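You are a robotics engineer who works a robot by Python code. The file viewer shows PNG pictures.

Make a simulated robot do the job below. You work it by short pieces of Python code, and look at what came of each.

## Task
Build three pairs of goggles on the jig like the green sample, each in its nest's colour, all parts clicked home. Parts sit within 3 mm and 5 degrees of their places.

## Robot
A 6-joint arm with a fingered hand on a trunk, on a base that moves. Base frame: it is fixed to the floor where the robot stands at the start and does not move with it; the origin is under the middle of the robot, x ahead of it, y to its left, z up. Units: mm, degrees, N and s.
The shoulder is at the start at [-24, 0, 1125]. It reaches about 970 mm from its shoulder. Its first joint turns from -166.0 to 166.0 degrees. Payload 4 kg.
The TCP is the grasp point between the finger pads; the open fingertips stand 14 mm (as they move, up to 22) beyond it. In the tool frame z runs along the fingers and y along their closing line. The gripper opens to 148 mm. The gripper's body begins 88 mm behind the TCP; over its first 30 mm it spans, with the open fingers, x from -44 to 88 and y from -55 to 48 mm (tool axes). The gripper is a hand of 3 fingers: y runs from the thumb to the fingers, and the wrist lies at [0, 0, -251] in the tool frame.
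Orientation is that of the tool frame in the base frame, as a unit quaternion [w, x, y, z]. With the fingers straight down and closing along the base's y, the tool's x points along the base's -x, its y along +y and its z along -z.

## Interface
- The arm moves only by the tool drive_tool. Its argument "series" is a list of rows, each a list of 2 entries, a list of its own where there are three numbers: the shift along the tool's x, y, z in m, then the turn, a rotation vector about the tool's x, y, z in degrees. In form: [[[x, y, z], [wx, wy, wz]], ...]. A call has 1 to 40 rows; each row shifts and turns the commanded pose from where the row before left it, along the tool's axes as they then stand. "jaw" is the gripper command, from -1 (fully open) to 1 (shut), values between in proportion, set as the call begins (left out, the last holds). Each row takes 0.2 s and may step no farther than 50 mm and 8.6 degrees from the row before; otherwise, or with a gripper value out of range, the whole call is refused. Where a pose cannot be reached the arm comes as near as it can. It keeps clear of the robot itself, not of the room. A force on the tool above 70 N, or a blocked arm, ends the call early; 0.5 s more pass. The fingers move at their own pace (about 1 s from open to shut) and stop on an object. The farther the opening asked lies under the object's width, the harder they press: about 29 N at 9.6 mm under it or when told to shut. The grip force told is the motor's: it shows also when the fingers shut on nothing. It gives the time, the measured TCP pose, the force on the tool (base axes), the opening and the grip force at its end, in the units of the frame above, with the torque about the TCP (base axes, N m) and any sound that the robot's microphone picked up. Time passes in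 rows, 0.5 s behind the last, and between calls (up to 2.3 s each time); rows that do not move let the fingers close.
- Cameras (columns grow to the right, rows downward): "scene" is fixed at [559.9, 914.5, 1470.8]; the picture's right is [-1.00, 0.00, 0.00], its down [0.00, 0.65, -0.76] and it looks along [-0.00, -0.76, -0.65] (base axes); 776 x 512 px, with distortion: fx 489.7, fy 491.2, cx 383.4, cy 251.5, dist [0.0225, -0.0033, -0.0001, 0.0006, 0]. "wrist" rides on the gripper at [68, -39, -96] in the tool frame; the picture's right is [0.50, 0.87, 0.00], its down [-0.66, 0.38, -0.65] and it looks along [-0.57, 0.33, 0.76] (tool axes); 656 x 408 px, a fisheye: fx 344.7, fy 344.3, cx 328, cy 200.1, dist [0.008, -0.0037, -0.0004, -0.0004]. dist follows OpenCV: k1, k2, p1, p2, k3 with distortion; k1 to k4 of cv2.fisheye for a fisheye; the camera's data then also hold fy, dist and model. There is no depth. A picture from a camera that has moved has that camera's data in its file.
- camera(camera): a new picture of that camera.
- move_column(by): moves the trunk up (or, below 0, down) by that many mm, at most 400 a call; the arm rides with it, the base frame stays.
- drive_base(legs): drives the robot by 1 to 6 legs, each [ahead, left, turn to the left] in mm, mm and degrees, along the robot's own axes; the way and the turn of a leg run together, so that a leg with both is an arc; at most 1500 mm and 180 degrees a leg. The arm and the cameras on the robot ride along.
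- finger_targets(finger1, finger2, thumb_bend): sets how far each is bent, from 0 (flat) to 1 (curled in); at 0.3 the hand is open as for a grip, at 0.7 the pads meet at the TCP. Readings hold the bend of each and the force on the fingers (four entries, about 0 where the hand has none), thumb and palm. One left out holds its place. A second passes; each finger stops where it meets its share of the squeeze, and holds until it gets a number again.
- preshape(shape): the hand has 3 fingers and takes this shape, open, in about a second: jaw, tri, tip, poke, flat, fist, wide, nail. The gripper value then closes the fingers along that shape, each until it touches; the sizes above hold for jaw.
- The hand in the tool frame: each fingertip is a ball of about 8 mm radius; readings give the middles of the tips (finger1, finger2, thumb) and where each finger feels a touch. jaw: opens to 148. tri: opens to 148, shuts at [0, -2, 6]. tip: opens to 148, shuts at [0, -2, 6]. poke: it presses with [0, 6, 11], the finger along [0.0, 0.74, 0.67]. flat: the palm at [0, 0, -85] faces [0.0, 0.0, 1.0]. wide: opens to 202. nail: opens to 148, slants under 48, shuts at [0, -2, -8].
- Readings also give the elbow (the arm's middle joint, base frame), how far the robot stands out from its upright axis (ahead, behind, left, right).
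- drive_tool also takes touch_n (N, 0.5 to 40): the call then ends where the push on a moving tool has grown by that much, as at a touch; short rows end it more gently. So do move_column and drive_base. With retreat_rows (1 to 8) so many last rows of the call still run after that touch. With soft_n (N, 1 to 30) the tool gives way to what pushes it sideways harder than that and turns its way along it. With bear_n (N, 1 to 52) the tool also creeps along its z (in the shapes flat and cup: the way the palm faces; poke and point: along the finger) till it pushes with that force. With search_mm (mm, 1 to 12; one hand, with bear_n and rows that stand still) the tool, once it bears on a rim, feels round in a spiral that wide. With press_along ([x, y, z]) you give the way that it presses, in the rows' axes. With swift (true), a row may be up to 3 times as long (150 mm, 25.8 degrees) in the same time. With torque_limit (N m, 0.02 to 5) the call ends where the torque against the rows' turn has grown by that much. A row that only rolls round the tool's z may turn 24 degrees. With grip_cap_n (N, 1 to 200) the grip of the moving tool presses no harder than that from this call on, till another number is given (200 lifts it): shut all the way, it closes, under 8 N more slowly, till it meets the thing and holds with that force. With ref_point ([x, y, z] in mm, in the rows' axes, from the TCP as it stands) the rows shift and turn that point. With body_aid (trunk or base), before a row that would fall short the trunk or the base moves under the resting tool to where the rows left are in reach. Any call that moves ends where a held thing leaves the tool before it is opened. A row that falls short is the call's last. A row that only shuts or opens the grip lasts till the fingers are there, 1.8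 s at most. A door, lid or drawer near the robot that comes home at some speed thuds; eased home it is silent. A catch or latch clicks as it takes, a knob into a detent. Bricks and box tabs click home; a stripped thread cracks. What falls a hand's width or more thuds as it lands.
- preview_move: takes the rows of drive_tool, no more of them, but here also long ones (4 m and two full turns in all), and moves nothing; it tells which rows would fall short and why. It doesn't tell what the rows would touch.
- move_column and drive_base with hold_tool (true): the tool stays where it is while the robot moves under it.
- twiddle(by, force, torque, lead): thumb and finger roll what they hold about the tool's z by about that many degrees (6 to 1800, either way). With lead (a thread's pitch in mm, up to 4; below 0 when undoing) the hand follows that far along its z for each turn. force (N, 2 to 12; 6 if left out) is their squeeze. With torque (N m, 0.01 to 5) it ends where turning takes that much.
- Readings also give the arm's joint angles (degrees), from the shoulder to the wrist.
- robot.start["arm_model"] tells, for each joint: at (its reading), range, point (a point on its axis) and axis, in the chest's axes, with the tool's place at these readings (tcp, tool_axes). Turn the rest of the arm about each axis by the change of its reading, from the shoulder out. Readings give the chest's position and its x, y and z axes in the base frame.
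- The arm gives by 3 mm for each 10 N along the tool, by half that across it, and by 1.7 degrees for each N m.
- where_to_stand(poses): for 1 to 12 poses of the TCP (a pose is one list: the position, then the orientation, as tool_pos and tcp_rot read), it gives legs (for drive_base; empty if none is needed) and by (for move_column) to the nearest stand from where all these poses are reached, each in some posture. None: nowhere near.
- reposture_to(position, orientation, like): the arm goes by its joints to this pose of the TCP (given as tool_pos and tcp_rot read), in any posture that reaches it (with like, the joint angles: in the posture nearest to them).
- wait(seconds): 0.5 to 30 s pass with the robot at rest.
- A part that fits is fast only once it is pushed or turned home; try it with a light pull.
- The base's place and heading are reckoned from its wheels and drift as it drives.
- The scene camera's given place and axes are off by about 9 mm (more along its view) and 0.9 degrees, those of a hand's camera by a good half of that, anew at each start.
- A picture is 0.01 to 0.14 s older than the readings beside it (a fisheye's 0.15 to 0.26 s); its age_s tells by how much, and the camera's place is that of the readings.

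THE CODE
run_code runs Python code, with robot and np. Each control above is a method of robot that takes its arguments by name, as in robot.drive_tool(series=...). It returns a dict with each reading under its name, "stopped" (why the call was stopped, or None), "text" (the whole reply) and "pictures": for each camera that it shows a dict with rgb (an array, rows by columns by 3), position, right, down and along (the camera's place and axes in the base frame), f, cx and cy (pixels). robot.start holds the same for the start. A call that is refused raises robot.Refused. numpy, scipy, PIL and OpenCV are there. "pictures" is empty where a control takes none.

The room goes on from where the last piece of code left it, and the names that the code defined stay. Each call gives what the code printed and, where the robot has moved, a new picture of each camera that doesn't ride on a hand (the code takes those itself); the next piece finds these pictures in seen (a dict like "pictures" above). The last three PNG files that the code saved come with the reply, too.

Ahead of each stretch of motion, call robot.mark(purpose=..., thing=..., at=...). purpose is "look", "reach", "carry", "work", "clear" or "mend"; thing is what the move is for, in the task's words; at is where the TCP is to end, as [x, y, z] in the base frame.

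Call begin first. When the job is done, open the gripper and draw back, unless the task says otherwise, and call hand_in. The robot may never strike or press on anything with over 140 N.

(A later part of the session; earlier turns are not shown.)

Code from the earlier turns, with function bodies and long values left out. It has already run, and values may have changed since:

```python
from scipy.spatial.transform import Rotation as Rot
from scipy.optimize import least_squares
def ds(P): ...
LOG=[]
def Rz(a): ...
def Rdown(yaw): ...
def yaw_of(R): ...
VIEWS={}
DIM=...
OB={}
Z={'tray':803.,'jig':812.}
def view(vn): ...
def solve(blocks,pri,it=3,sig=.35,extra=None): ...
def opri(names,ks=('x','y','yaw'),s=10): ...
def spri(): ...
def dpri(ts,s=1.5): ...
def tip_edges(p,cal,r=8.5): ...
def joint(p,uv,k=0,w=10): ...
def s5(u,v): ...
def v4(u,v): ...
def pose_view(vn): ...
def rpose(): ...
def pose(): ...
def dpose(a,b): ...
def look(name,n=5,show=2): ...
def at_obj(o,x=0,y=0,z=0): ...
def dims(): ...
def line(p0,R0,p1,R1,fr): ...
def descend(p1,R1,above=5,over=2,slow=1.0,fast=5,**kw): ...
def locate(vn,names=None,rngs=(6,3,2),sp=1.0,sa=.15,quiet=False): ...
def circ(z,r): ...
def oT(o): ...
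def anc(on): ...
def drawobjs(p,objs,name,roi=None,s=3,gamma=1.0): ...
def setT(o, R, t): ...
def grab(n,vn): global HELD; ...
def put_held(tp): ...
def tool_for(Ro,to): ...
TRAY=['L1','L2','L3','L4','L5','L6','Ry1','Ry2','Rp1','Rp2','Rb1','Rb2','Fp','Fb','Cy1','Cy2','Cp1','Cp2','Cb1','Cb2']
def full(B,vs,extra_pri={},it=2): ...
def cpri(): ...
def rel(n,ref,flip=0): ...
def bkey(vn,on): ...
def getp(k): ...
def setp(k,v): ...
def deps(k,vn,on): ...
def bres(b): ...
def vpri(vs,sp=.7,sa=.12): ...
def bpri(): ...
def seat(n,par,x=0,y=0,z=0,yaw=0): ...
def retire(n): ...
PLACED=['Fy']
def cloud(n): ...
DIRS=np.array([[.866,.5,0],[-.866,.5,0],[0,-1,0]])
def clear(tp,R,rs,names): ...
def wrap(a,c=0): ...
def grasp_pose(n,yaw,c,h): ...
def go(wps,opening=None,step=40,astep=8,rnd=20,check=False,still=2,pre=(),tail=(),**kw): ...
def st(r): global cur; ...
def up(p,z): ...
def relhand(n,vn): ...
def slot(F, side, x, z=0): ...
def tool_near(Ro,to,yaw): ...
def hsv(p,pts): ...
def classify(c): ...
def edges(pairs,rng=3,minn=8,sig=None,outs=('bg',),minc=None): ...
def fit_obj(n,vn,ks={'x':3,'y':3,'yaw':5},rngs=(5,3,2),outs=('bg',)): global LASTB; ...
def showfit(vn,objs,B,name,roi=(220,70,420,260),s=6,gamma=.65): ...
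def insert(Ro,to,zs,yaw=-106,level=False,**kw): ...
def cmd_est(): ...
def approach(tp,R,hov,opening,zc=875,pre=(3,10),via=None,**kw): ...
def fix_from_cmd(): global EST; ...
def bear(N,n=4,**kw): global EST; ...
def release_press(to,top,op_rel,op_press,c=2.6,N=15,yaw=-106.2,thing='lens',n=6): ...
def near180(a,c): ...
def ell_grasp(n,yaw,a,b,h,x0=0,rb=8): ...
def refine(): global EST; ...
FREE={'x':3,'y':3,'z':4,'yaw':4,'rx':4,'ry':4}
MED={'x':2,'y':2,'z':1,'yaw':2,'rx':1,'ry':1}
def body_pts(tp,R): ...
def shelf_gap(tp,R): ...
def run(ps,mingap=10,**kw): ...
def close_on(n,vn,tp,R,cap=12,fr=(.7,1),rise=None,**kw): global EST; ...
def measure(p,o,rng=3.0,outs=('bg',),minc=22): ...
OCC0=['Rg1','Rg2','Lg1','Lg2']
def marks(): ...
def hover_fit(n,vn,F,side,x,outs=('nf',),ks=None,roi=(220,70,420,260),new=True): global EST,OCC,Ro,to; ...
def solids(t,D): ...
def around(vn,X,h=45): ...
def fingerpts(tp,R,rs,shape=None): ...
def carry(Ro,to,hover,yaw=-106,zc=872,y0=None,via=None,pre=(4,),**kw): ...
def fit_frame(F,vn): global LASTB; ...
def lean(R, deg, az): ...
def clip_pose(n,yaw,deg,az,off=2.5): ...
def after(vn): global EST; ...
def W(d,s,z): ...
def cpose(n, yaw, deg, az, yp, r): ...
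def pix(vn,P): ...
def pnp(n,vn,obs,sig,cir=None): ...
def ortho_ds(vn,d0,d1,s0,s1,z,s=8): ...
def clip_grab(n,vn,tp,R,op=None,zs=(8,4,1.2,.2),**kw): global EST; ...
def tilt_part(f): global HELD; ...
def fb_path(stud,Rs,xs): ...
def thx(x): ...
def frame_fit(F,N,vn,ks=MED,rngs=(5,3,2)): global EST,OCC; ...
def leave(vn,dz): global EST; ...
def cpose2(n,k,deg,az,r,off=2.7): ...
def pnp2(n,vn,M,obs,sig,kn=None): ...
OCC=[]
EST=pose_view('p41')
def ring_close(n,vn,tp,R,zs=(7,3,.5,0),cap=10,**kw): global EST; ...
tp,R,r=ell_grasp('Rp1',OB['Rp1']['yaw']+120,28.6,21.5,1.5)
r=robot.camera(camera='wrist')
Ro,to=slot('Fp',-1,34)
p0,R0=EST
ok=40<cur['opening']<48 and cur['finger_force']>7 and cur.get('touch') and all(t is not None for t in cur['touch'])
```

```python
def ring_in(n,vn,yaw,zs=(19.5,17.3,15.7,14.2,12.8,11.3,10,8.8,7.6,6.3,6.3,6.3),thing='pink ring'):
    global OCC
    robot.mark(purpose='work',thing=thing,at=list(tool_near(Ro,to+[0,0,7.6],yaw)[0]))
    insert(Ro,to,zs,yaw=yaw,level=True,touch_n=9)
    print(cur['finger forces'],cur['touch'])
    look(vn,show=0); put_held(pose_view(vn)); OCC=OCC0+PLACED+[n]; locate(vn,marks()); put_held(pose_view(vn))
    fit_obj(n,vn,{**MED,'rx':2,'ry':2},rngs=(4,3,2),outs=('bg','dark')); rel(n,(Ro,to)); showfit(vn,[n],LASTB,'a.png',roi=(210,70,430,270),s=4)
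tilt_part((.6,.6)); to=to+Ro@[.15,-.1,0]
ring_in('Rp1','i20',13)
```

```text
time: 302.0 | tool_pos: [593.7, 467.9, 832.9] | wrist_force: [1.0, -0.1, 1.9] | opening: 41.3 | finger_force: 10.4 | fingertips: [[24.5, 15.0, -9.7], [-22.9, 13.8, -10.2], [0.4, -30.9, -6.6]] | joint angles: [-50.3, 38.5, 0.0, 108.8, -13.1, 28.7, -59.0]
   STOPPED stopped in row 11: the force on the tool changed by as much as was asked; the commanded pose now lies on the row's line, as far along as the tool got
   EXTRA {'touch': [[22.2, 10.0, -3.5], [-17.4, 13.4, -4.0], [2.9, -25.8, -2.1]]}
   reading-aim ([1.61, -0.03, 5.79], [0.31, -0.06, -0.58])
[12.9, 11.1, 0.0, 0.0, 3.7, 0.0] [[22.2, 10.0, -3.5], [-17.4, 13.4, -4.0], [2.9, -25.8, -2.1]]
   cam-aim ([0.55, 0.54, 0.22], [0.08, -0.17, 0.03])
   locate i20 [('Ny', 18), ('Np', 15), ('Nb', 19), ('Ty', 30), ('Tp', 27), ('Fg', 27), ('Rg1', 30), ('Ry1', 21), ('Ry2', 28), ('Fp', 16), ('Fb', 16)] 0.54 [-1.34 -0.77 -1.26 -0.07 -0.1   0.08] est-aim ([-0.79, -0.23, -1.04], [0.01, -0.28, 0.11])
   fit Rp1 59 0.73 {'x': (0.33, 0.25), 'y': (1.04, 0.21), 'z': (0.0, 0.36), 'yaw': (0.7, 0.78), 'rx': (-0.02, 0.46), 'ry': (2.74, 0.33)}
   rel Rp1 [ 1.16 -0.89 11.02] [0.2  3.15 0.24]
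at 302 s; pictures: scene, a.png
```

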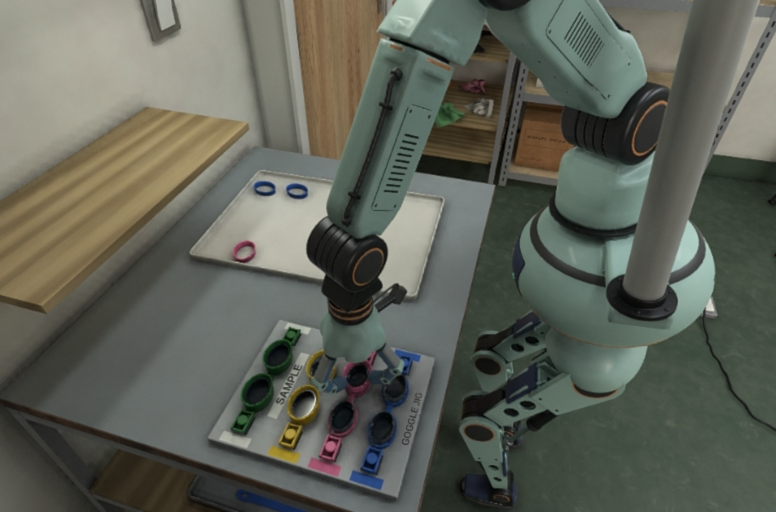

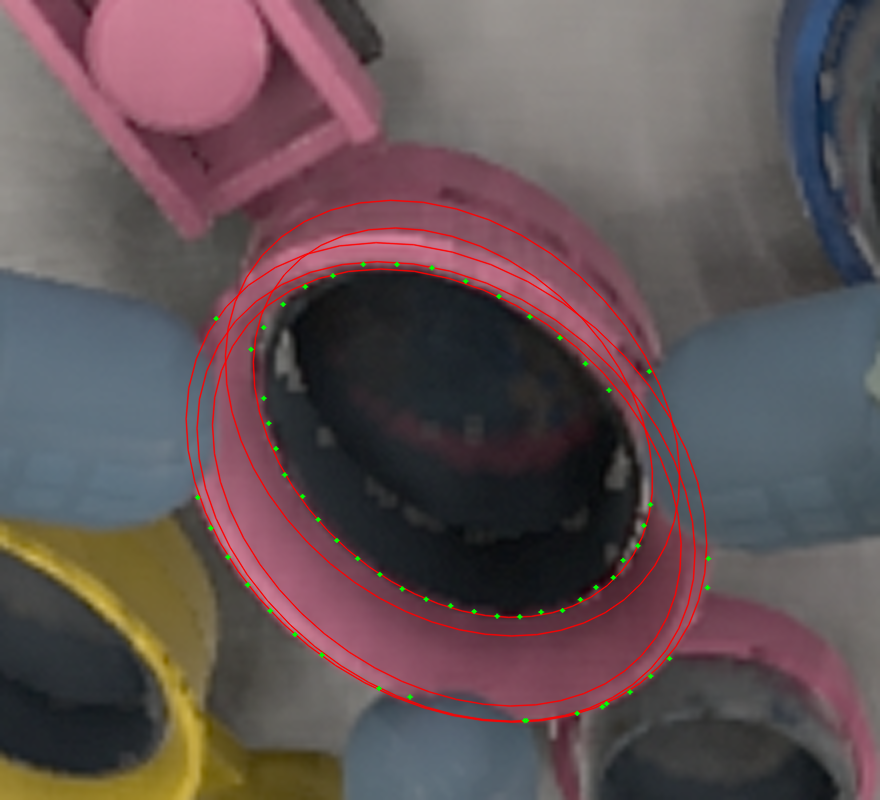

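```python
look('i20b',n=8,show=0); put_held(pose_view('i20b')); locate('i20b',marks()); put_held(pose_view('i20b')); rel('Rp1',(Ro,to))
OCC=OCC0+PLACED+['Rp1']
fit_obj('Rp1','i20b',{**MED,'rx':2,'ry':2},rngs=(4,3,2),outs=('bg',)); rel('Rp1',(Ro,to))
showfit('i20b',['Rp1','L5','Cp1'],LASTB,'a.png',roi=(230,80,420,270),s=6)
showfit('i20b',[],[],'b.png',roi=(230,80,420,270),s=6)
for l_ in LOG:
    if 60<l_['time']<90: print(l_['time'],l_['tool_pos'],l_['opening'],l_.get('mean force'),l_.get('heard'),l_['stopped'])
```

```text
cam-aim ([0.55, 0.54, 0.22], [0.08, -0.17, 0.03])
   locate i20b [('Ny', 17), ('Np', 16), ('Nb', 18), ('Ty', 31), ('Tp', 27), ('Fg', 28), ('Rg1', 31), ('Ry1', 21), ('Ry2', 28), ('Fp', 17), ('Fb', 16)] 0.55 [-1.34 -0.77 -1.26 -0.07 -0.1   0.08] est-aim ([-0.79, -0.24, -1.04], [0.01, -0.27, 0.11])
   rel Rp1 [ 0.06 -0.88 11.02] [ 0.22  0.41 -0.46]
Traceback (most recent call last):
  File "code149", line 3, in <module>
    fit_obj('Rp1','i20b',{**MED,'rx':2,'ry':2},rngs=(4,3,2),outs=('bg',)); rel('Rp1',(Ro,to))
    ~~~~~~~^^^^^^^^^^^^^^^^^^^^^^^^^^^^^^^^^^^^^^^^^^^^^^^^^^^^^^^^^^^^^^
ValueError: need at least one array to concatenate
at 302 s; pictures: none, as the robot has not moved
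```

```python
showfit('i20b',['Rp1','L5'],[],'a.png',roi=(230,80,420,270),s=6)
showfit('i20b',[],[],'b.png',roi=(230,80,420,270),s=6)
showfit('i4',[],[],'c.png',roi=(230,80,420,270),s=6)
for l_ in LOG:
    if 60<l_['time']<90: print(l_['time'],l_['tool_pos'],l_['opening'],l_.get('mean force'),l_.get('heard'),l_['stopped'])
print(cur['text'])
```

```text
60.9 [711.8, 108.7, 820.6] 41.9 [-0.03, -0.1, -0.13] None None
66.8 [668.0, 520.5, 843.7] 41.3 [-0.16, 0.17, -0.39] None None
69.4 [670.9, 519.6, 832.0] 43.2 [-0.05, 0.06, 0.45] snap None
75.0 [749.5, 11.8, 830.5] 59.3 [-0.16, -0.07, -0.11] None None
76.0 [752.0, 15.3, 821.9] 59.3 None None None
77.4 [751.9, 15.3, 821.8] 44.3 [-0.29, 0.21, 0.1] None None
81.3 [648.9, 450.0, 845.2] 43.0 [0.7, -0.26, 0.12] None None
83.9 [652.5, 450.2, 832.8] 42.5 [0.09, 0.73, 2.07] snap None
87.2 [671.8, 236.2, 884.4] 55.7 None None None
88.1 [671.7, 236.2, 884.4] 138.8 None None None
time: 302.0
tool_pos: [593.7, 467.9, 832.9]
tcp_rot: [-0.002, -0.121, 0.993, -0.004]
wrist_force: [1.0, -0.1, 1.9]
wrist_torque: [0.04, -0.02, -0.04]
opening: 41.3
finger_force: 10.4
shape: nail
bend: [0.63, 0.65, 0.44]
finger forces: [12.9, 11.1, 0.0, 0.0, 3.7, 0.0]
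fingertips: [[24.5, 15.0, -9.7], [-22.9, 13.8, -10.2], [0.4, -30.9, -6.6]]
touch: [[22.2, 10.0, -3.5], [-17.4, 13.4, -4.0], [2.9, -25.8, -2.1]]
joint angles: [-50.3, 38.5, 0.0, 108.8, -13.1, 28.7, -59.0]
elbow: [447.6, 342.3, 1372.1]
joints allow a turn about the tool's z of: [230.0, -110.0]
trunk travel left (down, up): [-275.0, 42.0]
robot x, y, heading: [221.0, 197.7, -16.7]
stands out: [336.0, 278.0, 440.0, 260.0]
chest position: [169.2, 211.8, 1128.5]
chest axes: [[0.9499, -0.2831, -0.1322], [0.2856, 0.9584, 0.0001], [0.1267, -0.0378, 0.9912]]
stopped in row 11: the force on the tool changed by as much as was asked; the commanded pose now lies on the row's line, as far along as the tool got
at 302 s; pictures: a.png, b.png, c.png
```

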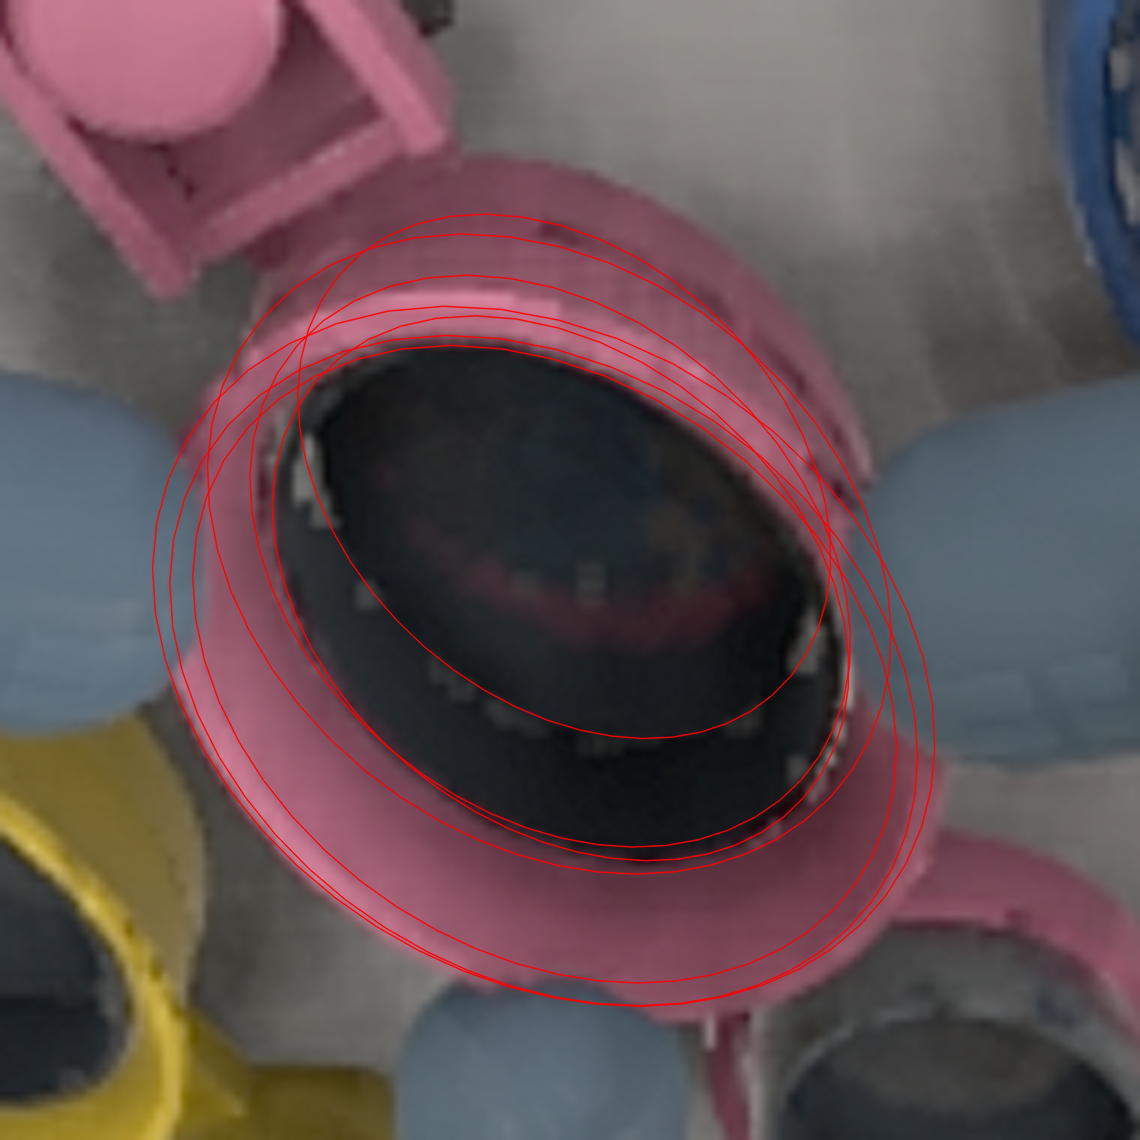

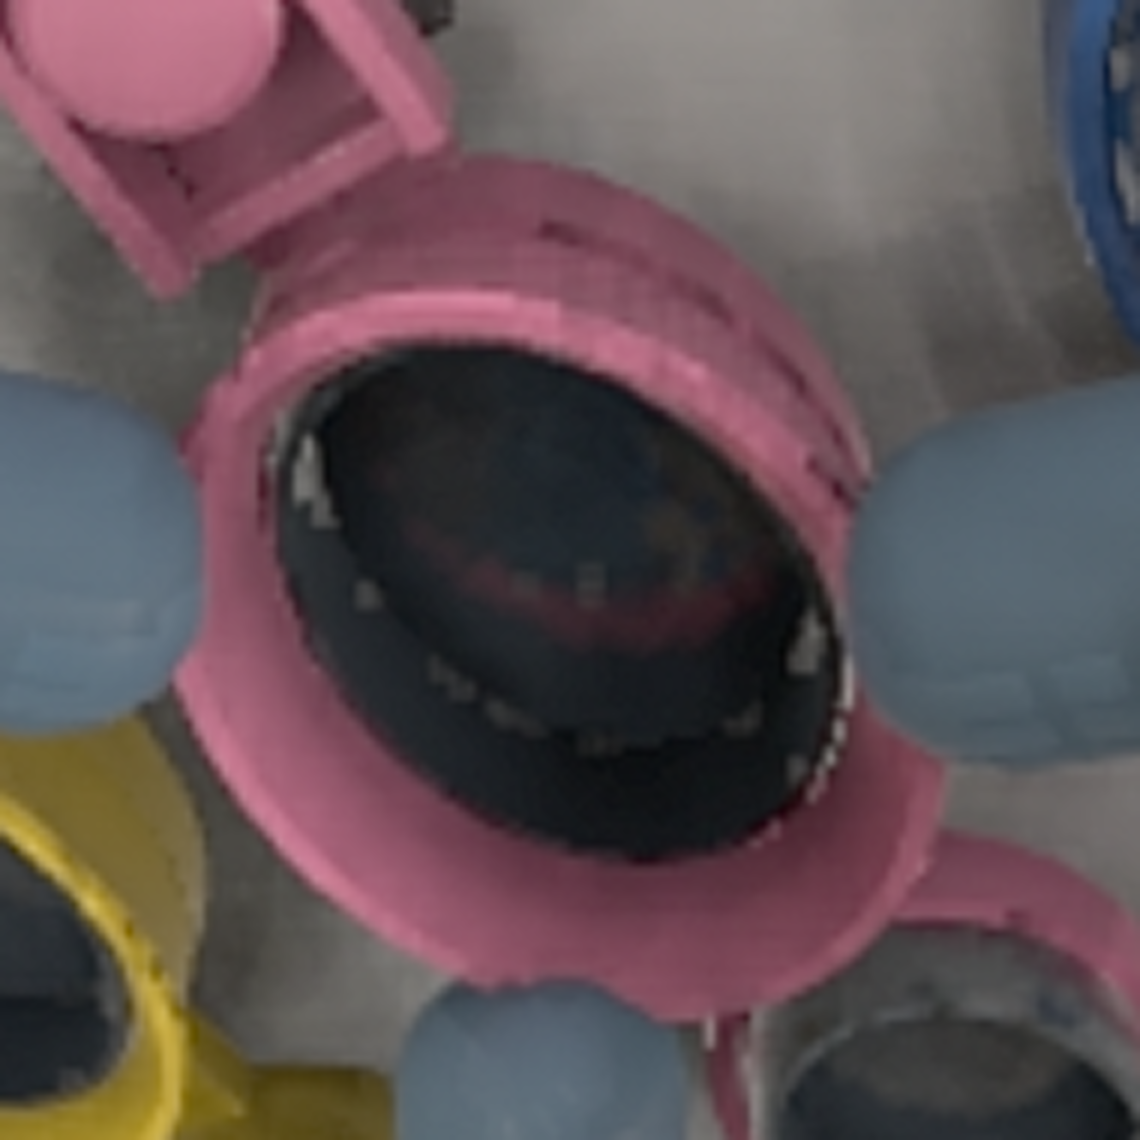

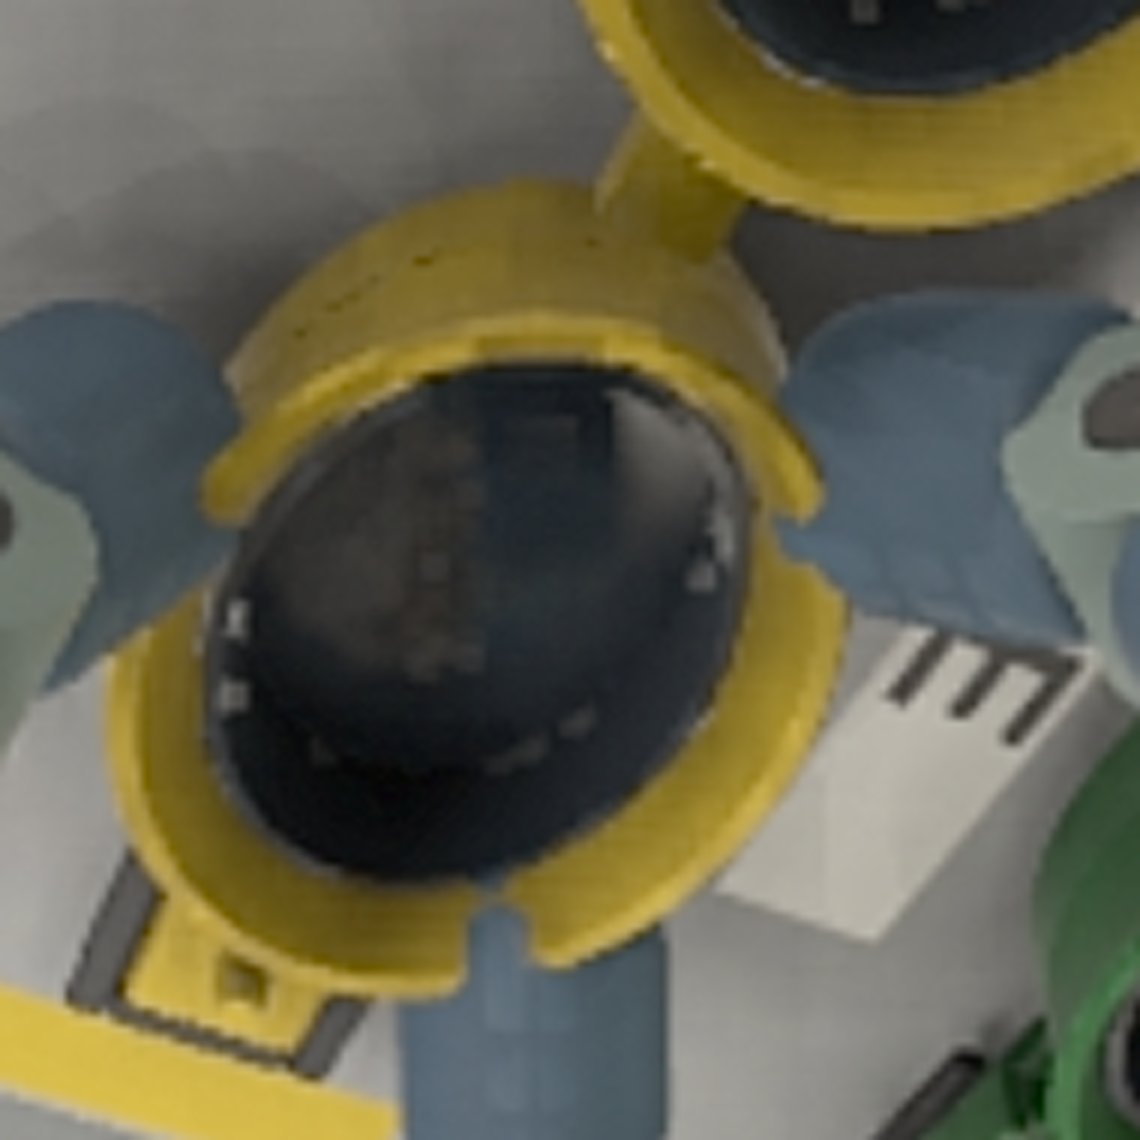

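```python
Dr=DIM['ring']; tt=np.linspace(0,2*np.pi,720)
def ellp(a,b,z): return np.c_[a*np.cos(tt),b*np.sin(tt),np.full(720,z)]
def ringfit(n,vn,sets,sig=(3,3,3,6,6,3)):
    R0,t0=oT(OB[n])
    def f(x):
        R=R0@Rot.from_rotvec(np.radians(x[3:])).as_matrix(); t=t0+R0@x[:3]; e=[]
        for C,obs in sets:
            u=pix(vn,C@R.T+t); T=np.roll(u,-1,0)-np.roll(u,1,0); T/=np.linalg.norm(T,axis=1)[:,None]
            for o in obs:
                i=np.argmin(np.linalg.norm(u-o,axis=1)); d=o-u[i]; e.append((d[0]*T[i,1]-d[1]*T[i,0])/.5)
        return np.r_[e,x/np.array(sig)]
    s=least_squares(f,np.zeros(6),diff_step=None); x=s.x; print(x.round(2),s.fun[:-6].round(1),np.sqrt(np.diag(np.linalg.inv(s.jac.T@s.jac))).round(2))
    setT(OB[n],R0@Rot.from_rotvec(np.radians(x[3:])).as_matrix(),t0+R0@x[:3])
cv=lambda a: np.array(a)/6+[230,80]-.42
far=cv([(178,680),(210,755),(280,850),(370,925),(470,982),(690,1020),(770,1003),(860,950),(915,885),(943,790)])
near=cv([(250,355),(320,305),(400,290),(480,290),(560,305),(640,335),(720,380),(790,445)])
inn=cv([(330,372),(400,345),(480,342),(560,357),(640,393),(720,448),(790,520)])
bot=cv([(545,232),(680,283),(790,383)])
ringfit('Rp1','i20b',[(ellp(Dr['a1'],Dr['b1'],Dr['h']-.5),far),(ellp(Dr['a1']-Dr['w1'],Dr['b1']-Dr['w1'],Dr['h']),inn),(ellp(Dr['a0'],Dr['b0'],0),bot)])
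rel('Rp1',(Ro,to)); showfit('i20b',['Rp1'],[],'a.png',roi=(230,80,420,270),s=6)
R_,t_=oT(OB['Rp1']); B_=(ellp(Dr['a0']-Dr['w0'],Dr['b0']-Dr['w0'],0)[::60]@R_.T+t_-to)@Ro; print(B_.round(1))
showfit('i20b',['Fp','Np','Cp1','L2','Ry2'],[],'b.png',roi=(150,0,560,380),s=3)
```

```text
[ 0.16 -1.07  1.04 -2.55  2.18 -1.21] [ 0.3 -0.5 -0.6  0.3  0.1  0.4  0.4  0.4 -1.  -1.1  2.  -0.5 -1.1 -1.5
 -0.4  0.7  2.2 -0.3 -1.1  1.5] [0.28 0.18 0.34 0.53 0.38 0.84]
   rel Rp1 [-0.09  0.2  12.05] [-2.37  2.56 -1.71]
[[-24.9   0.9  10.9]
 [-21.8  -8.1  10.7]
 [-12.9 -14.9  10.9]
 [ -0.5 -17.6  11.3]
 [ 11.9 -15.6  12. ]
 [ 21.2  -9.3  12.6]
 [ 24.7  -0.5  13.2]
 [ 21.5   8.5  13.4]
 [ 12.6  15.3  13.2]
 [  0.2  18.   12.8]
 [-12.2  15.9  12.1]
 [-21.4   9.6  11.4]]
at 302 s; pictures: a.png, b.png
```

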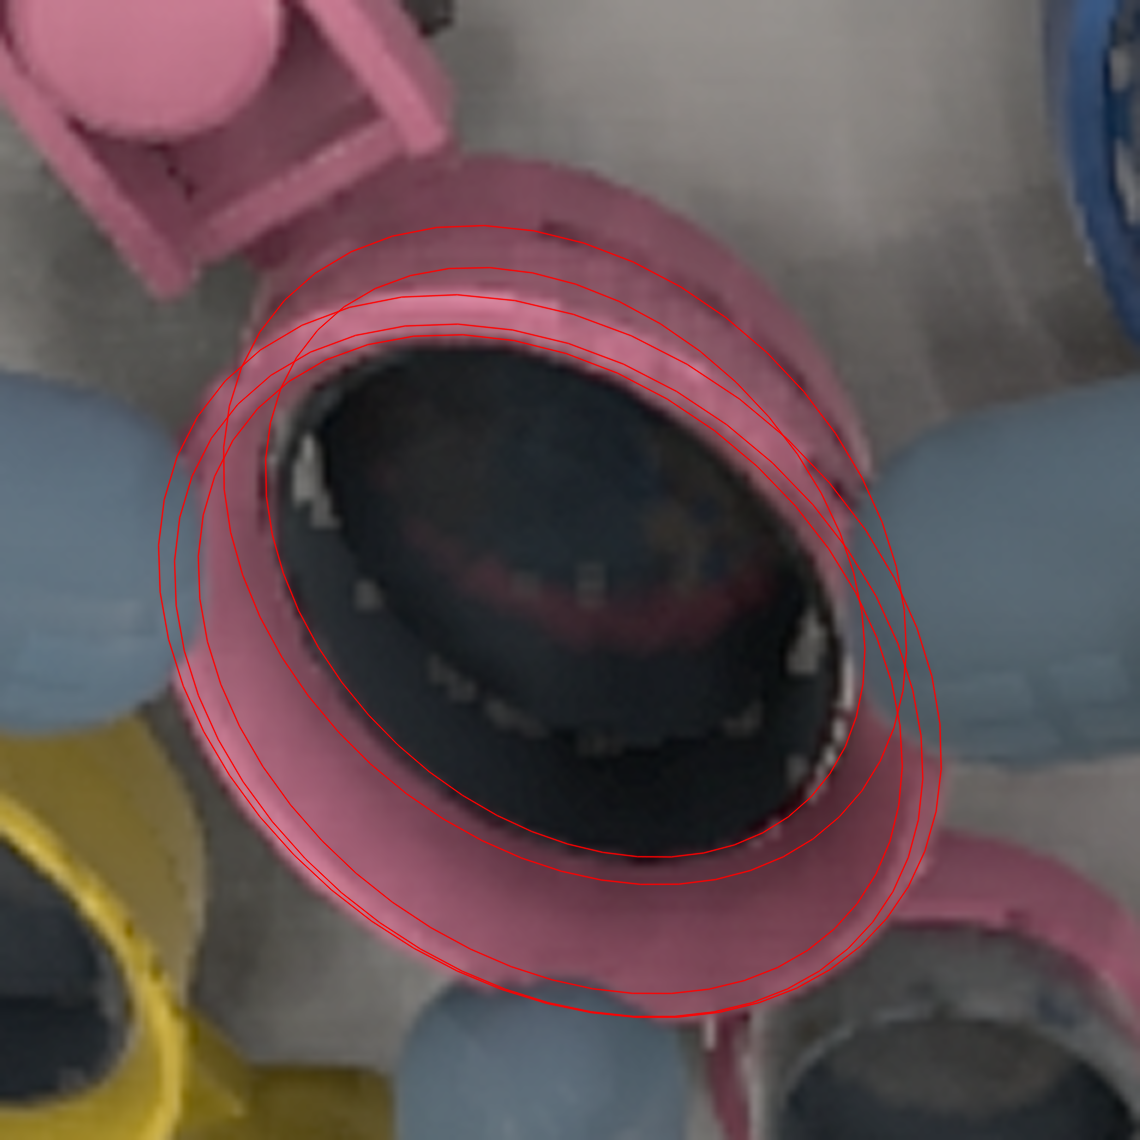

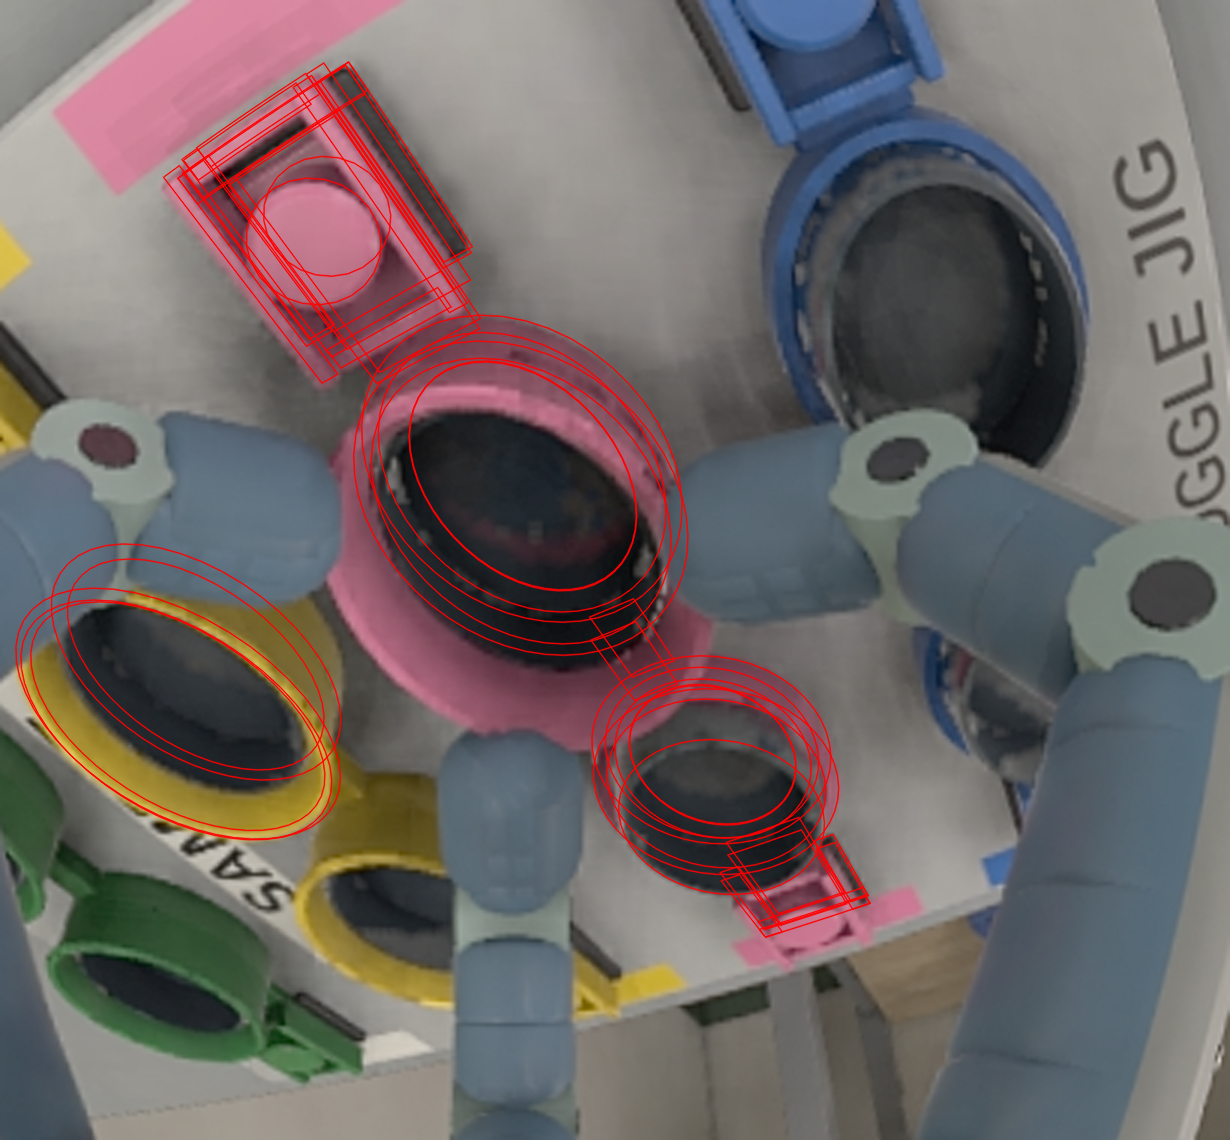

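```python
EST=pose_view('i20b'); p0,R0=EST; dv=Ro@[.65,1.1,0]; c=oT(OB['Rp1'])[1]; Rq=Rz(.8)
pe=c+dv+Rq@(p0-c); R1=Rq@R0
robot.mark(purpose='mend',thing='pink ring',at=list(pe-[0,0,3.5]))
ps=[((p0+pe)/2+[0,0,1.2],R0),(pe+[0,0,1.6],R1),(pe+[0,0,1.4],R1)]+[(pe+[0,0,z],R1) for z in (.3,-.9,-2.1,-3.3,-4.3,-5,-5,-5)]
run(ps,touch_n=9); print(cur['finger forces'],cur['touch'])
look('i21',show=0); put_held(pose_view('i21')); locate('i21',marks()); put_held(pose_view('i21')); rel('Rp1',(Ro,to))
showfit('i21',['Rp1'],[],'a.png',roi=(230,80,420,270),s=5)
```

```text
time: 304.3 | tool_pos: [593.7, 469.3, 831.0] | wrist_force: [-0.9, -1.1, 6.8] | opening: 41.9 | finger_force: 10.3 | fingertips: [[24.5, 15.0, -9.7], [-22.6, 11.5, -10.3], [-0.4, -30.6, -6.9]] | joint angles: [-50.4, 38.9, 0.0, 108.7, -13.2, 28.5, -59.4]
   EXTRA {'mean force': [-0.15, -0.78, 7.1], 'touch': [[22.1, 10.5, -3.0], [-17.3, 13.0, -3.8], [2.1, -26.0, -4.2]]}
   reading-aim ([1.68, 0.64, 4.14], [-0.12, 0.15, -0.1])
[14.1, 11.7, 0.0, 0.0, 5.4, 0.1] [[22.1, 10.5, -3.0], [-17.3, 13.0, -3.8], [2.1, -26.0, -4.2]]
   cam-aim ([1.38, 1.08, 2.57], [0.04, 0.17, -0.23])
   locate i21 [('Ny', 16), ('Np', 16), ('Nb', 18), ('Ty', 32), ('Tp', 24), ('Fg', 26), ('Rg1', 22), ('Fy', 8), ('Ry1', 20), ('Ry2', 23), ('Fp', 14), ('Fb', 15)] 0.63 [-0.81 -1.18 -0.1  -0.05 -0.18  0.  ] est-aim ([0.58, -0.1, 2.47], [-0.01, -0.01, -0.22])
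   rel Rp1 [ 0.81 -0.35  8.49] [0.23 0.4  0.11]
at 304 s; pictures: scene, a.png
```

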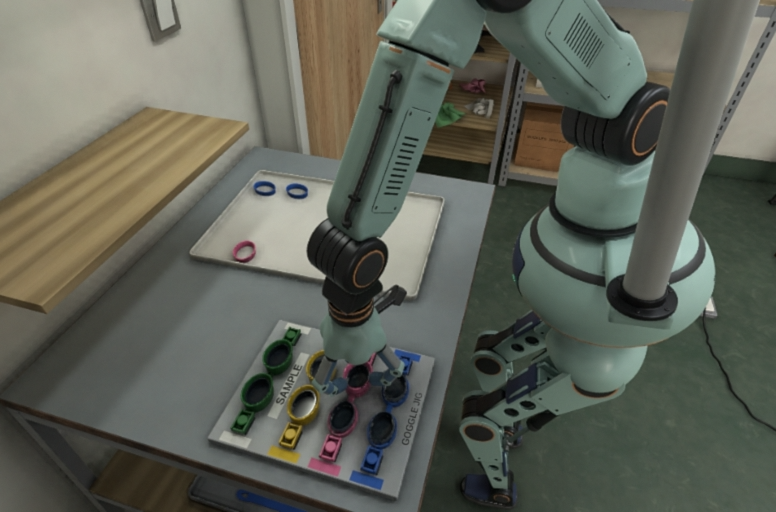

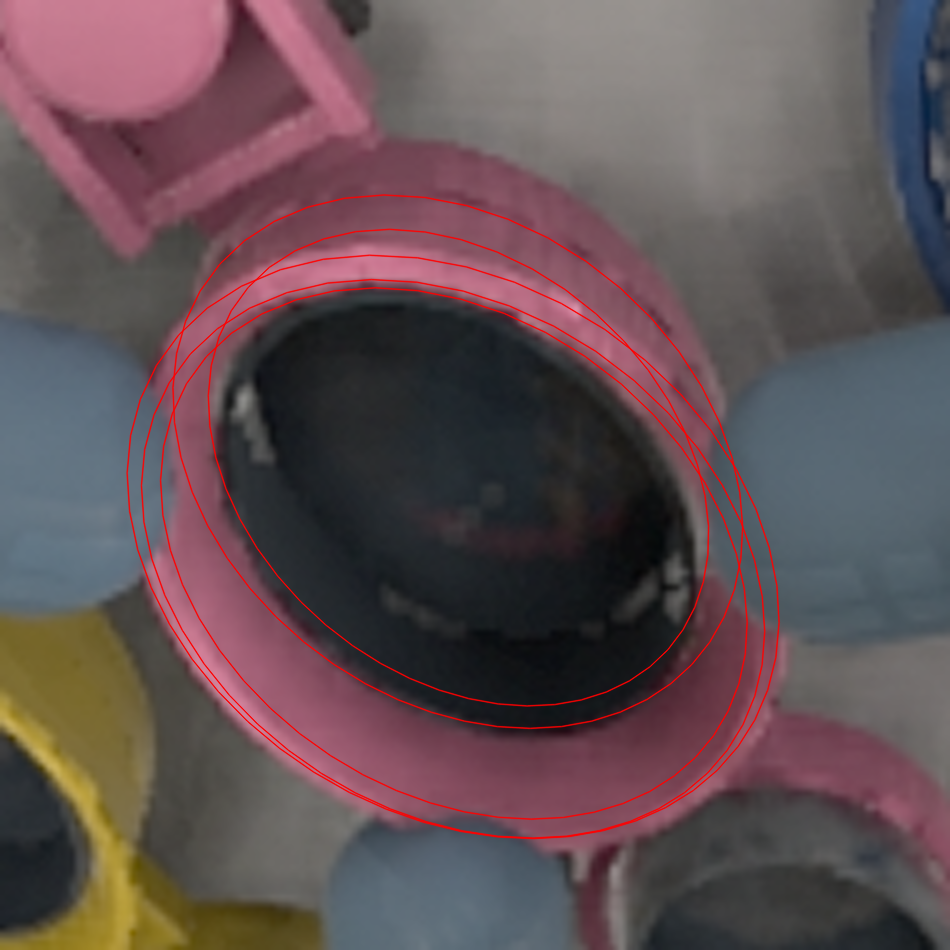

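```python
showfit('i21',[],[],'b.png',roi=(230,80,420,270),s=6)
def radial_pts(vn,C,n,angs,rng=4,sign=-1):
    # strongest step of 'pinkness' across the projected curve
    v=VIEWS[vn]['rgb']; R_,t_=oT(OB[n]); u=pix(vn,C@R_.T+t_); c=u.mean(0); out=[]
    return u
print(cur['text'][:400])
```

```text
time: 304.3
tool_pos: [593.7, 469.3, 831.0]
tcp_rot: [-0.001, -0.128, 0.992, -0.005]
wrist_force: [-0.9, -1.1, 6.8]
mean force: [-0.15, -0.78, 7.1]
wrist_torque: [-0.05, 0.02, -0.09]
opening: 41.9
finger_force: 10.3
shape: nail
bend: [0.63, 0.65, 0.51]
finger forces: [14.1, 11.7, 0.0, 0.0, 5.4, 0.1]
fingertips: [[24.5, 15.0, -9.7], [-22.6, 11.5, -10.3], [-0.4, -30.6, -6.9]]
touch: [[22.1, 10.5, -3
at 304 s; pictures: b.png
```

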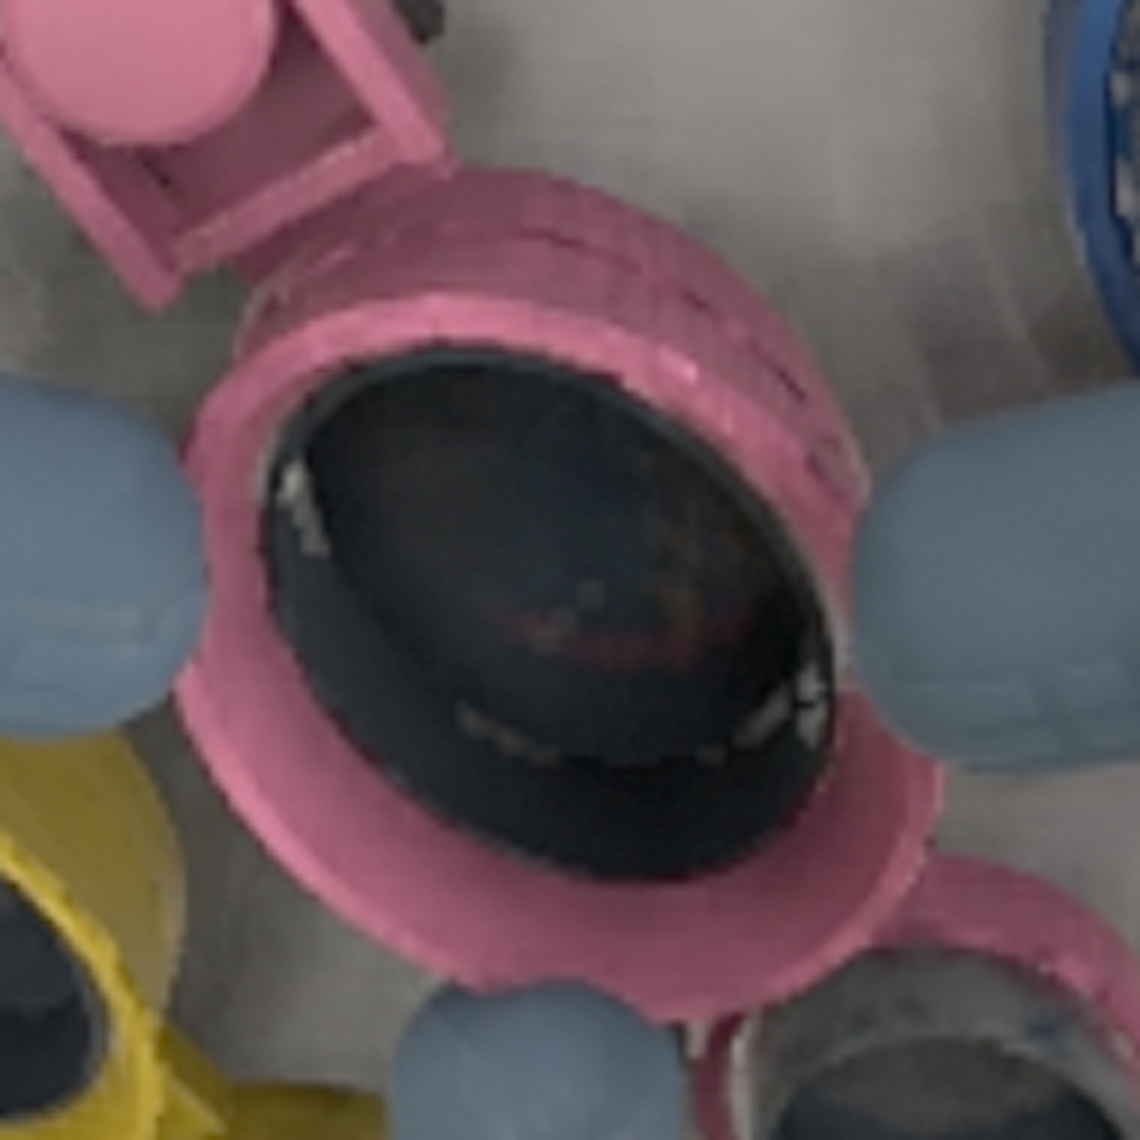

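```python
put_held(pose_view('i20b'))
ringfit('Rp1','i20b',[(ellp(Dr['a1'],Dr['b1'],Dr['h']-.5),far),(ellp(Dr['a1']-Dr['w1'],Dr['b1']-Dr['w1'],Dr['h']),inn),(ellp(Dr['a0'],Dr['b0'],0),bot)])
grab('Rp1','i20b'); put_held(pose_view('i21')); rel('Rp1',(Ro,to))
Rr,tr=oT(OB['Rp1']); ax=np.cross(Rr[:,2],[0,0,1.]); print(np.degrees(np.linalg.norm(ax)))
p0,R0=EST; c=tr-[0,0,2.5]; ps=[]
for f,dz in ((.3,.2),(.6,.5),(.85,.9),(.85,1.3),(.85,1.3),(.85,1.3)):
    Q=Rot.from_rotvec(ax*f).as_matrix(); ps.append((c+Q@(p0-c)-[0,0,dz],Q@R0))
print(clear(ps[-1][0]+[0,0,1.5],ps[-1][1],[28.5,26,30.5],['L1','Ry1','Ry2','Cp1','L2']))
robot.mark(purpose='work',thing='pink ring',at=list(ps[-1][0]))
run(ps,touch_n=8); print(cur['finger forces'],cur['touch'])
look('i22',show=0); put_held(pose_view('i22')); locate('i22',marks()); put_held(pose_view('i22')); rel('Rp1',(Ro,to))
showfit('i22',['Rp1'],[],'a.png',roi=(230,80,420,270),s=5)
```

```text
[ 0.16 -1.07  1.04 -2.55  2.18 -1.21] [ 0.3 -0.5 -0.6  0.3  0.1  0.4  0.4  0.4 -1.  -1.1  2.  -0.5 -1.1 -1.5
 -0.4  0.7  2.2 -0.3 -1.1  1.5] [0.28 0.18 0.34 0.53 0.38 0.84]
   in hand Rp1 [ 4.38 -0.55  7.63] [  -2.61    2.98 -122.25]
   rel Rp1 [0.64 0.73 9.52] [-2.36  2.56 -1.14]
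3.4775377674709684
[(3.0, 'L1'), (10.0, 'L2'), (8.6, 'Cp1')]
time: 305.7 | tool_pos: [593.5, 470.1, 828.2] | wrist_force: [-0.6, 0.1, 7.0] | opening: 41.9 | finger_force: 9.8 | fingertips: [[24.8, 15.2, -9.9], [-22.4, 12.8, -9.1], [-0.4, -30.6, -6.9]] | joint angles: [-51.8, 39.6, 0.0, 108.1, -18.6, 29.9, -53.3]
   EXTRA {'mean force': [0.18, -0.49, 6.07], 'touch': [[21.5, 9.6, -3.5], [-17.2, 12.8, -4.5], [1.7, -26.1, -2.8]], 'heard': 'snap'}
   reading-aim ([1.65, 1.09, 2.66], [-0.06, 0.24, -0.34])
[14.5, 10.9, 0.1, 0.1, 5.5, 0.1] [[21.5, 9.6, -3.5], [-17.2, 12.8, -4.5], [1.7, -26.1, -2.8]]
   cam-aim ([1.75, 0.52, 1.42], [0.02, 0.31, -0.27])
   locate i22 [('Ny', 17), ('Np', 18), ('Nb', 14), ('Ty', 30), ('Tp', 22), ('Fg', 26), ('Rg1', 23), ('Fy', 9), ('Ry1', 22), ('Ry2', 25), ('Fp', 14), ('Fb', 18)] 0.63 [-0.96 -1.08  0.46 -0.04 -0.13  0.1 ] est-aim ([0.8, -0.56, 1.88], [-0.02, 0.17, -0.17])
   rel Rp1 [0.25 0.41 7.63] [-0.53  0.31 -1.03]
at 306 s; pictures: scene, a.png
```

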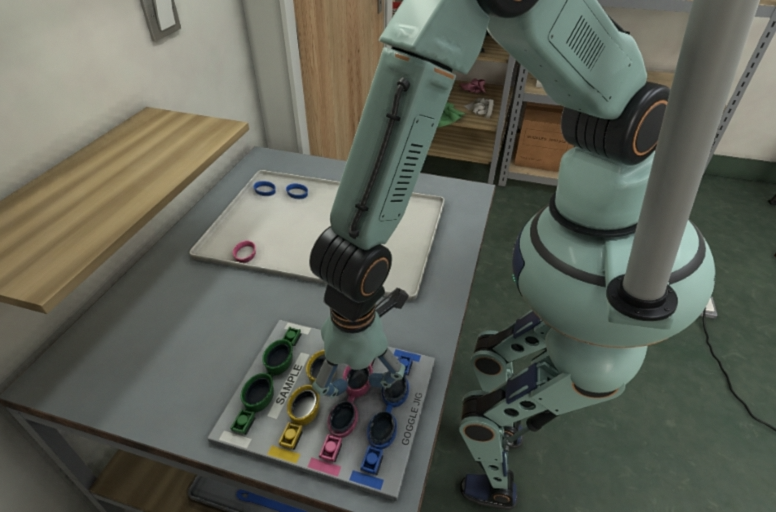

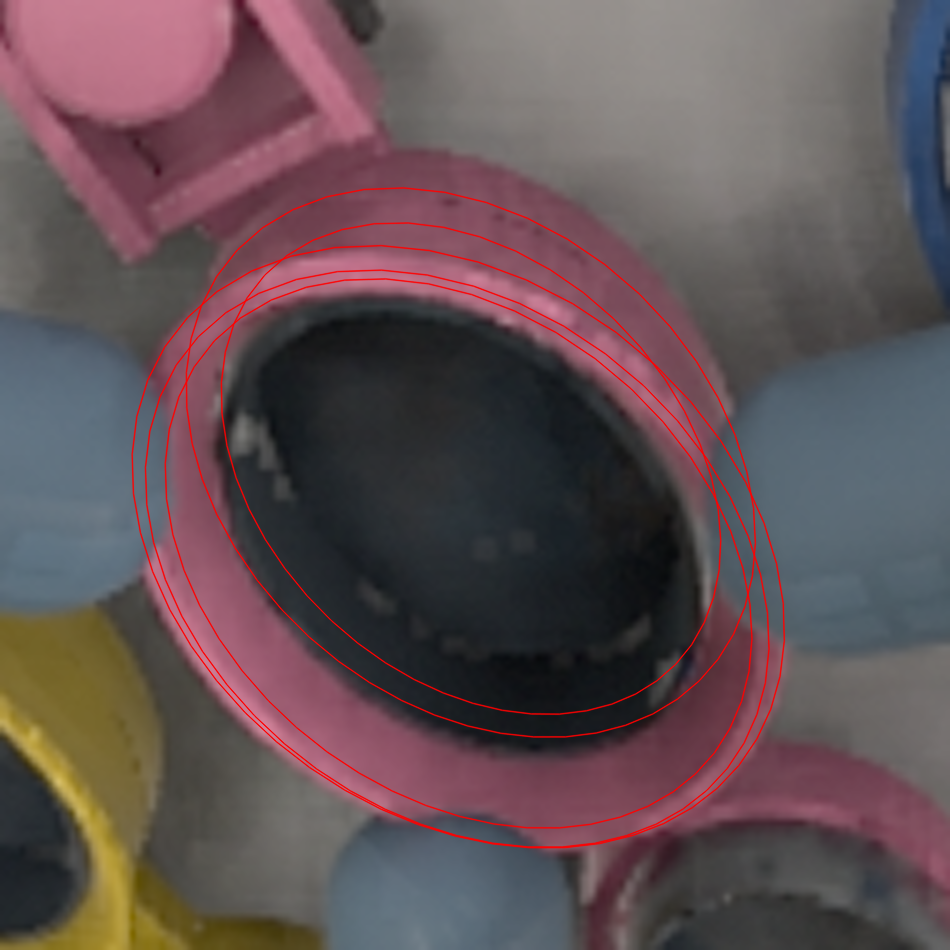

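```python
seat('Rp1','Fp',-34,0,7.6,0); PLACED.append('Rp1')
def rpose2(n,yaw,deg,az,r=32.2):
    t0,R0,rc=ell_grasp(n,yaw,28.3,21.2,-6); R=lean(R0,deg,az)
    N=(DIRS*(r-6.2))@R.T; B=(DIRS*r+[0,0,-8.3])@R.T; K=(DIRS*(r+20.5)+[0,0,-17.8])@R.T
    low=min(N[:,2].min(),(B[:,2]-8).min(),(K[:,2]-9.5).min())
    Nc=(DIRS*(rc-8)+[0,0,-.9])@R.T; Bc=(DIRS*(rc-8)+[0,0,-3])@R.T
    return t0-np.r_[Bc.mean(0)[:2],low],R,Nc[:,2]-low
print(ds(oT(OB['Rp2'])[1]),OB['Rp2']['yaw'])
for yaw in (28,20,13,5,-5,-20,-31,-45):
    for deg in np.arange(9,16,.5):
        tp,R,h=rpose2('Rp2',yaw,deg,163.3)
        if shelf_gap(tp,R)>=9: break
    print(yaw,deg,round(shelf_gap(tp,R),1),[round(shelf_gap(tp+[0,0,z],R),1) for z in (8,16,24)],h.round(1),clear(tp,R,32.2,['wall']))
```

```text
[447.76451905 418.32570538] -91.40820296541102
28 15.5 8.9 [7.1, 7.0, 3.0] [ 3.  10.9 13.7] [(31.7, 'wall'), (-0.6, 'wall'), (51.5, 'wall')]
20 15.5 8.8 [7.3, 7.2, 3.2] [ 3.  12.  13.2] [(29.1, 'wall'), (2.2, 'wall'), (55.9, 'wall')]
13 15.5 9.2 [7.4, 7.4, 3.4] [ 3.1 12.7 12.6] [(26.5, 'wall'), (5.1, 'wall'), (59.1, 'wall')]
5 15.5 9.9 [7.8, 7.8, 3.8] [ 3.  13.4 11.8] [(20.6, 'wall'), (8.6, 'wall'), (61.5, 'wall')]
-5 15.0 9.5 [8.2, 8.0, 4.2] [ 2.9 13.4 10. ] [(12.4, 'wall'), (12.5, 'wall'), (62.8, 'wall')]
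-20 14.5 9.5 [8.2, 7.8, 4.2] [ 2.6 12.9  7.2] [(-0.6, 'wall'), (18.4, 'wall'), (61.0, 'wall')]
-31 14.5 10.1 [9.9, 9.3, 5.9] [ 2.3 12.4  5.1] [(-7.4, 'wall'), (22.1, 'wall'), (57.2, 'wall')]
-45 14.5 9.8 [10.5, 9.2, 6.5] [ 1.9 11.1  2.2] [(-8.1, 'wall'), (26.4, 'wall'), (50.6, 'wall')]
at 306 s; pictures: none, as the robot has not moved
```

```python
Rr,tr=oT(OB['Rp2']); azs=OB['Rp2']['yaw']+90; u=np.array([np.cos(np.radians(azs)),np.sin(np.radians(azs)),0])
def hook(yaw,deg,r,h,back=6.5):
    R=lean(Rdown(yaw),deg,170); ball=tr-u*back+[0,0,h+8.3]; tp=ball-R@(DIRS[1]*r+[0,0,-8.3])
    return tp,R,((DIRS*r+[0,0,-8.3])@R.T+tp)[:,2]-8-Z['tray']
for yaw in (-35,-25,-15):
    for r in (32.2,):
        for deg in np.arange(2,12,.5):
            tp,R,hs=hook(yaw,deg,r,7.5)
            if min(shelf_gap(tp+[0,0,z],R) for z in (0,8,16))>=10: break
        print(yaw,r,deg,np.round(ds(tp)),[round(shelf_gap(tp+[0,0,z],R),1) for z in (0,8,16,30,45)],hs.round(1),clear(tp,R,r,['wall']),clear(tp,R,r,['Rp2']))
```

```text
-35 32.2 6.0 [411. 410.] [11.4, 13.1, 12.6, 11.1, 11.1] [2.5 7.8 3. ] [(-2.1, 'wall'), (28.5, 'wall'), (62.2, 'wall')] [(27.7, 'Rp2'), (4.1, 'Rp2'), (28.8, 'Rp2')]
-25 32.2 6.0 [413. 405.] [10.2, 12.1, 11.3, 9.8, 9.8] [2.2 7.8 3.7] [(6.2, 'wall'), (25.7, 'wall'), (69.2, 'wall')] [(29.0, 'Rp2'), (4.1, 'Rp2'), (27.4, 'Rp2')]
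-15 32.2 6.5 [415. 400.] [10.1, 11.5, 10.1, 8.4, 8.4] [1.5 7.8 4.2] [(18.0, 'wall'), (22.8, 'wall'), (74.9, 'wall')] [(29.9, 'Rp2'), (4.1, 'Rp2'), (25.6, 'Rp2')]
at 306 s; pictures: none, as the robot has not moved
```

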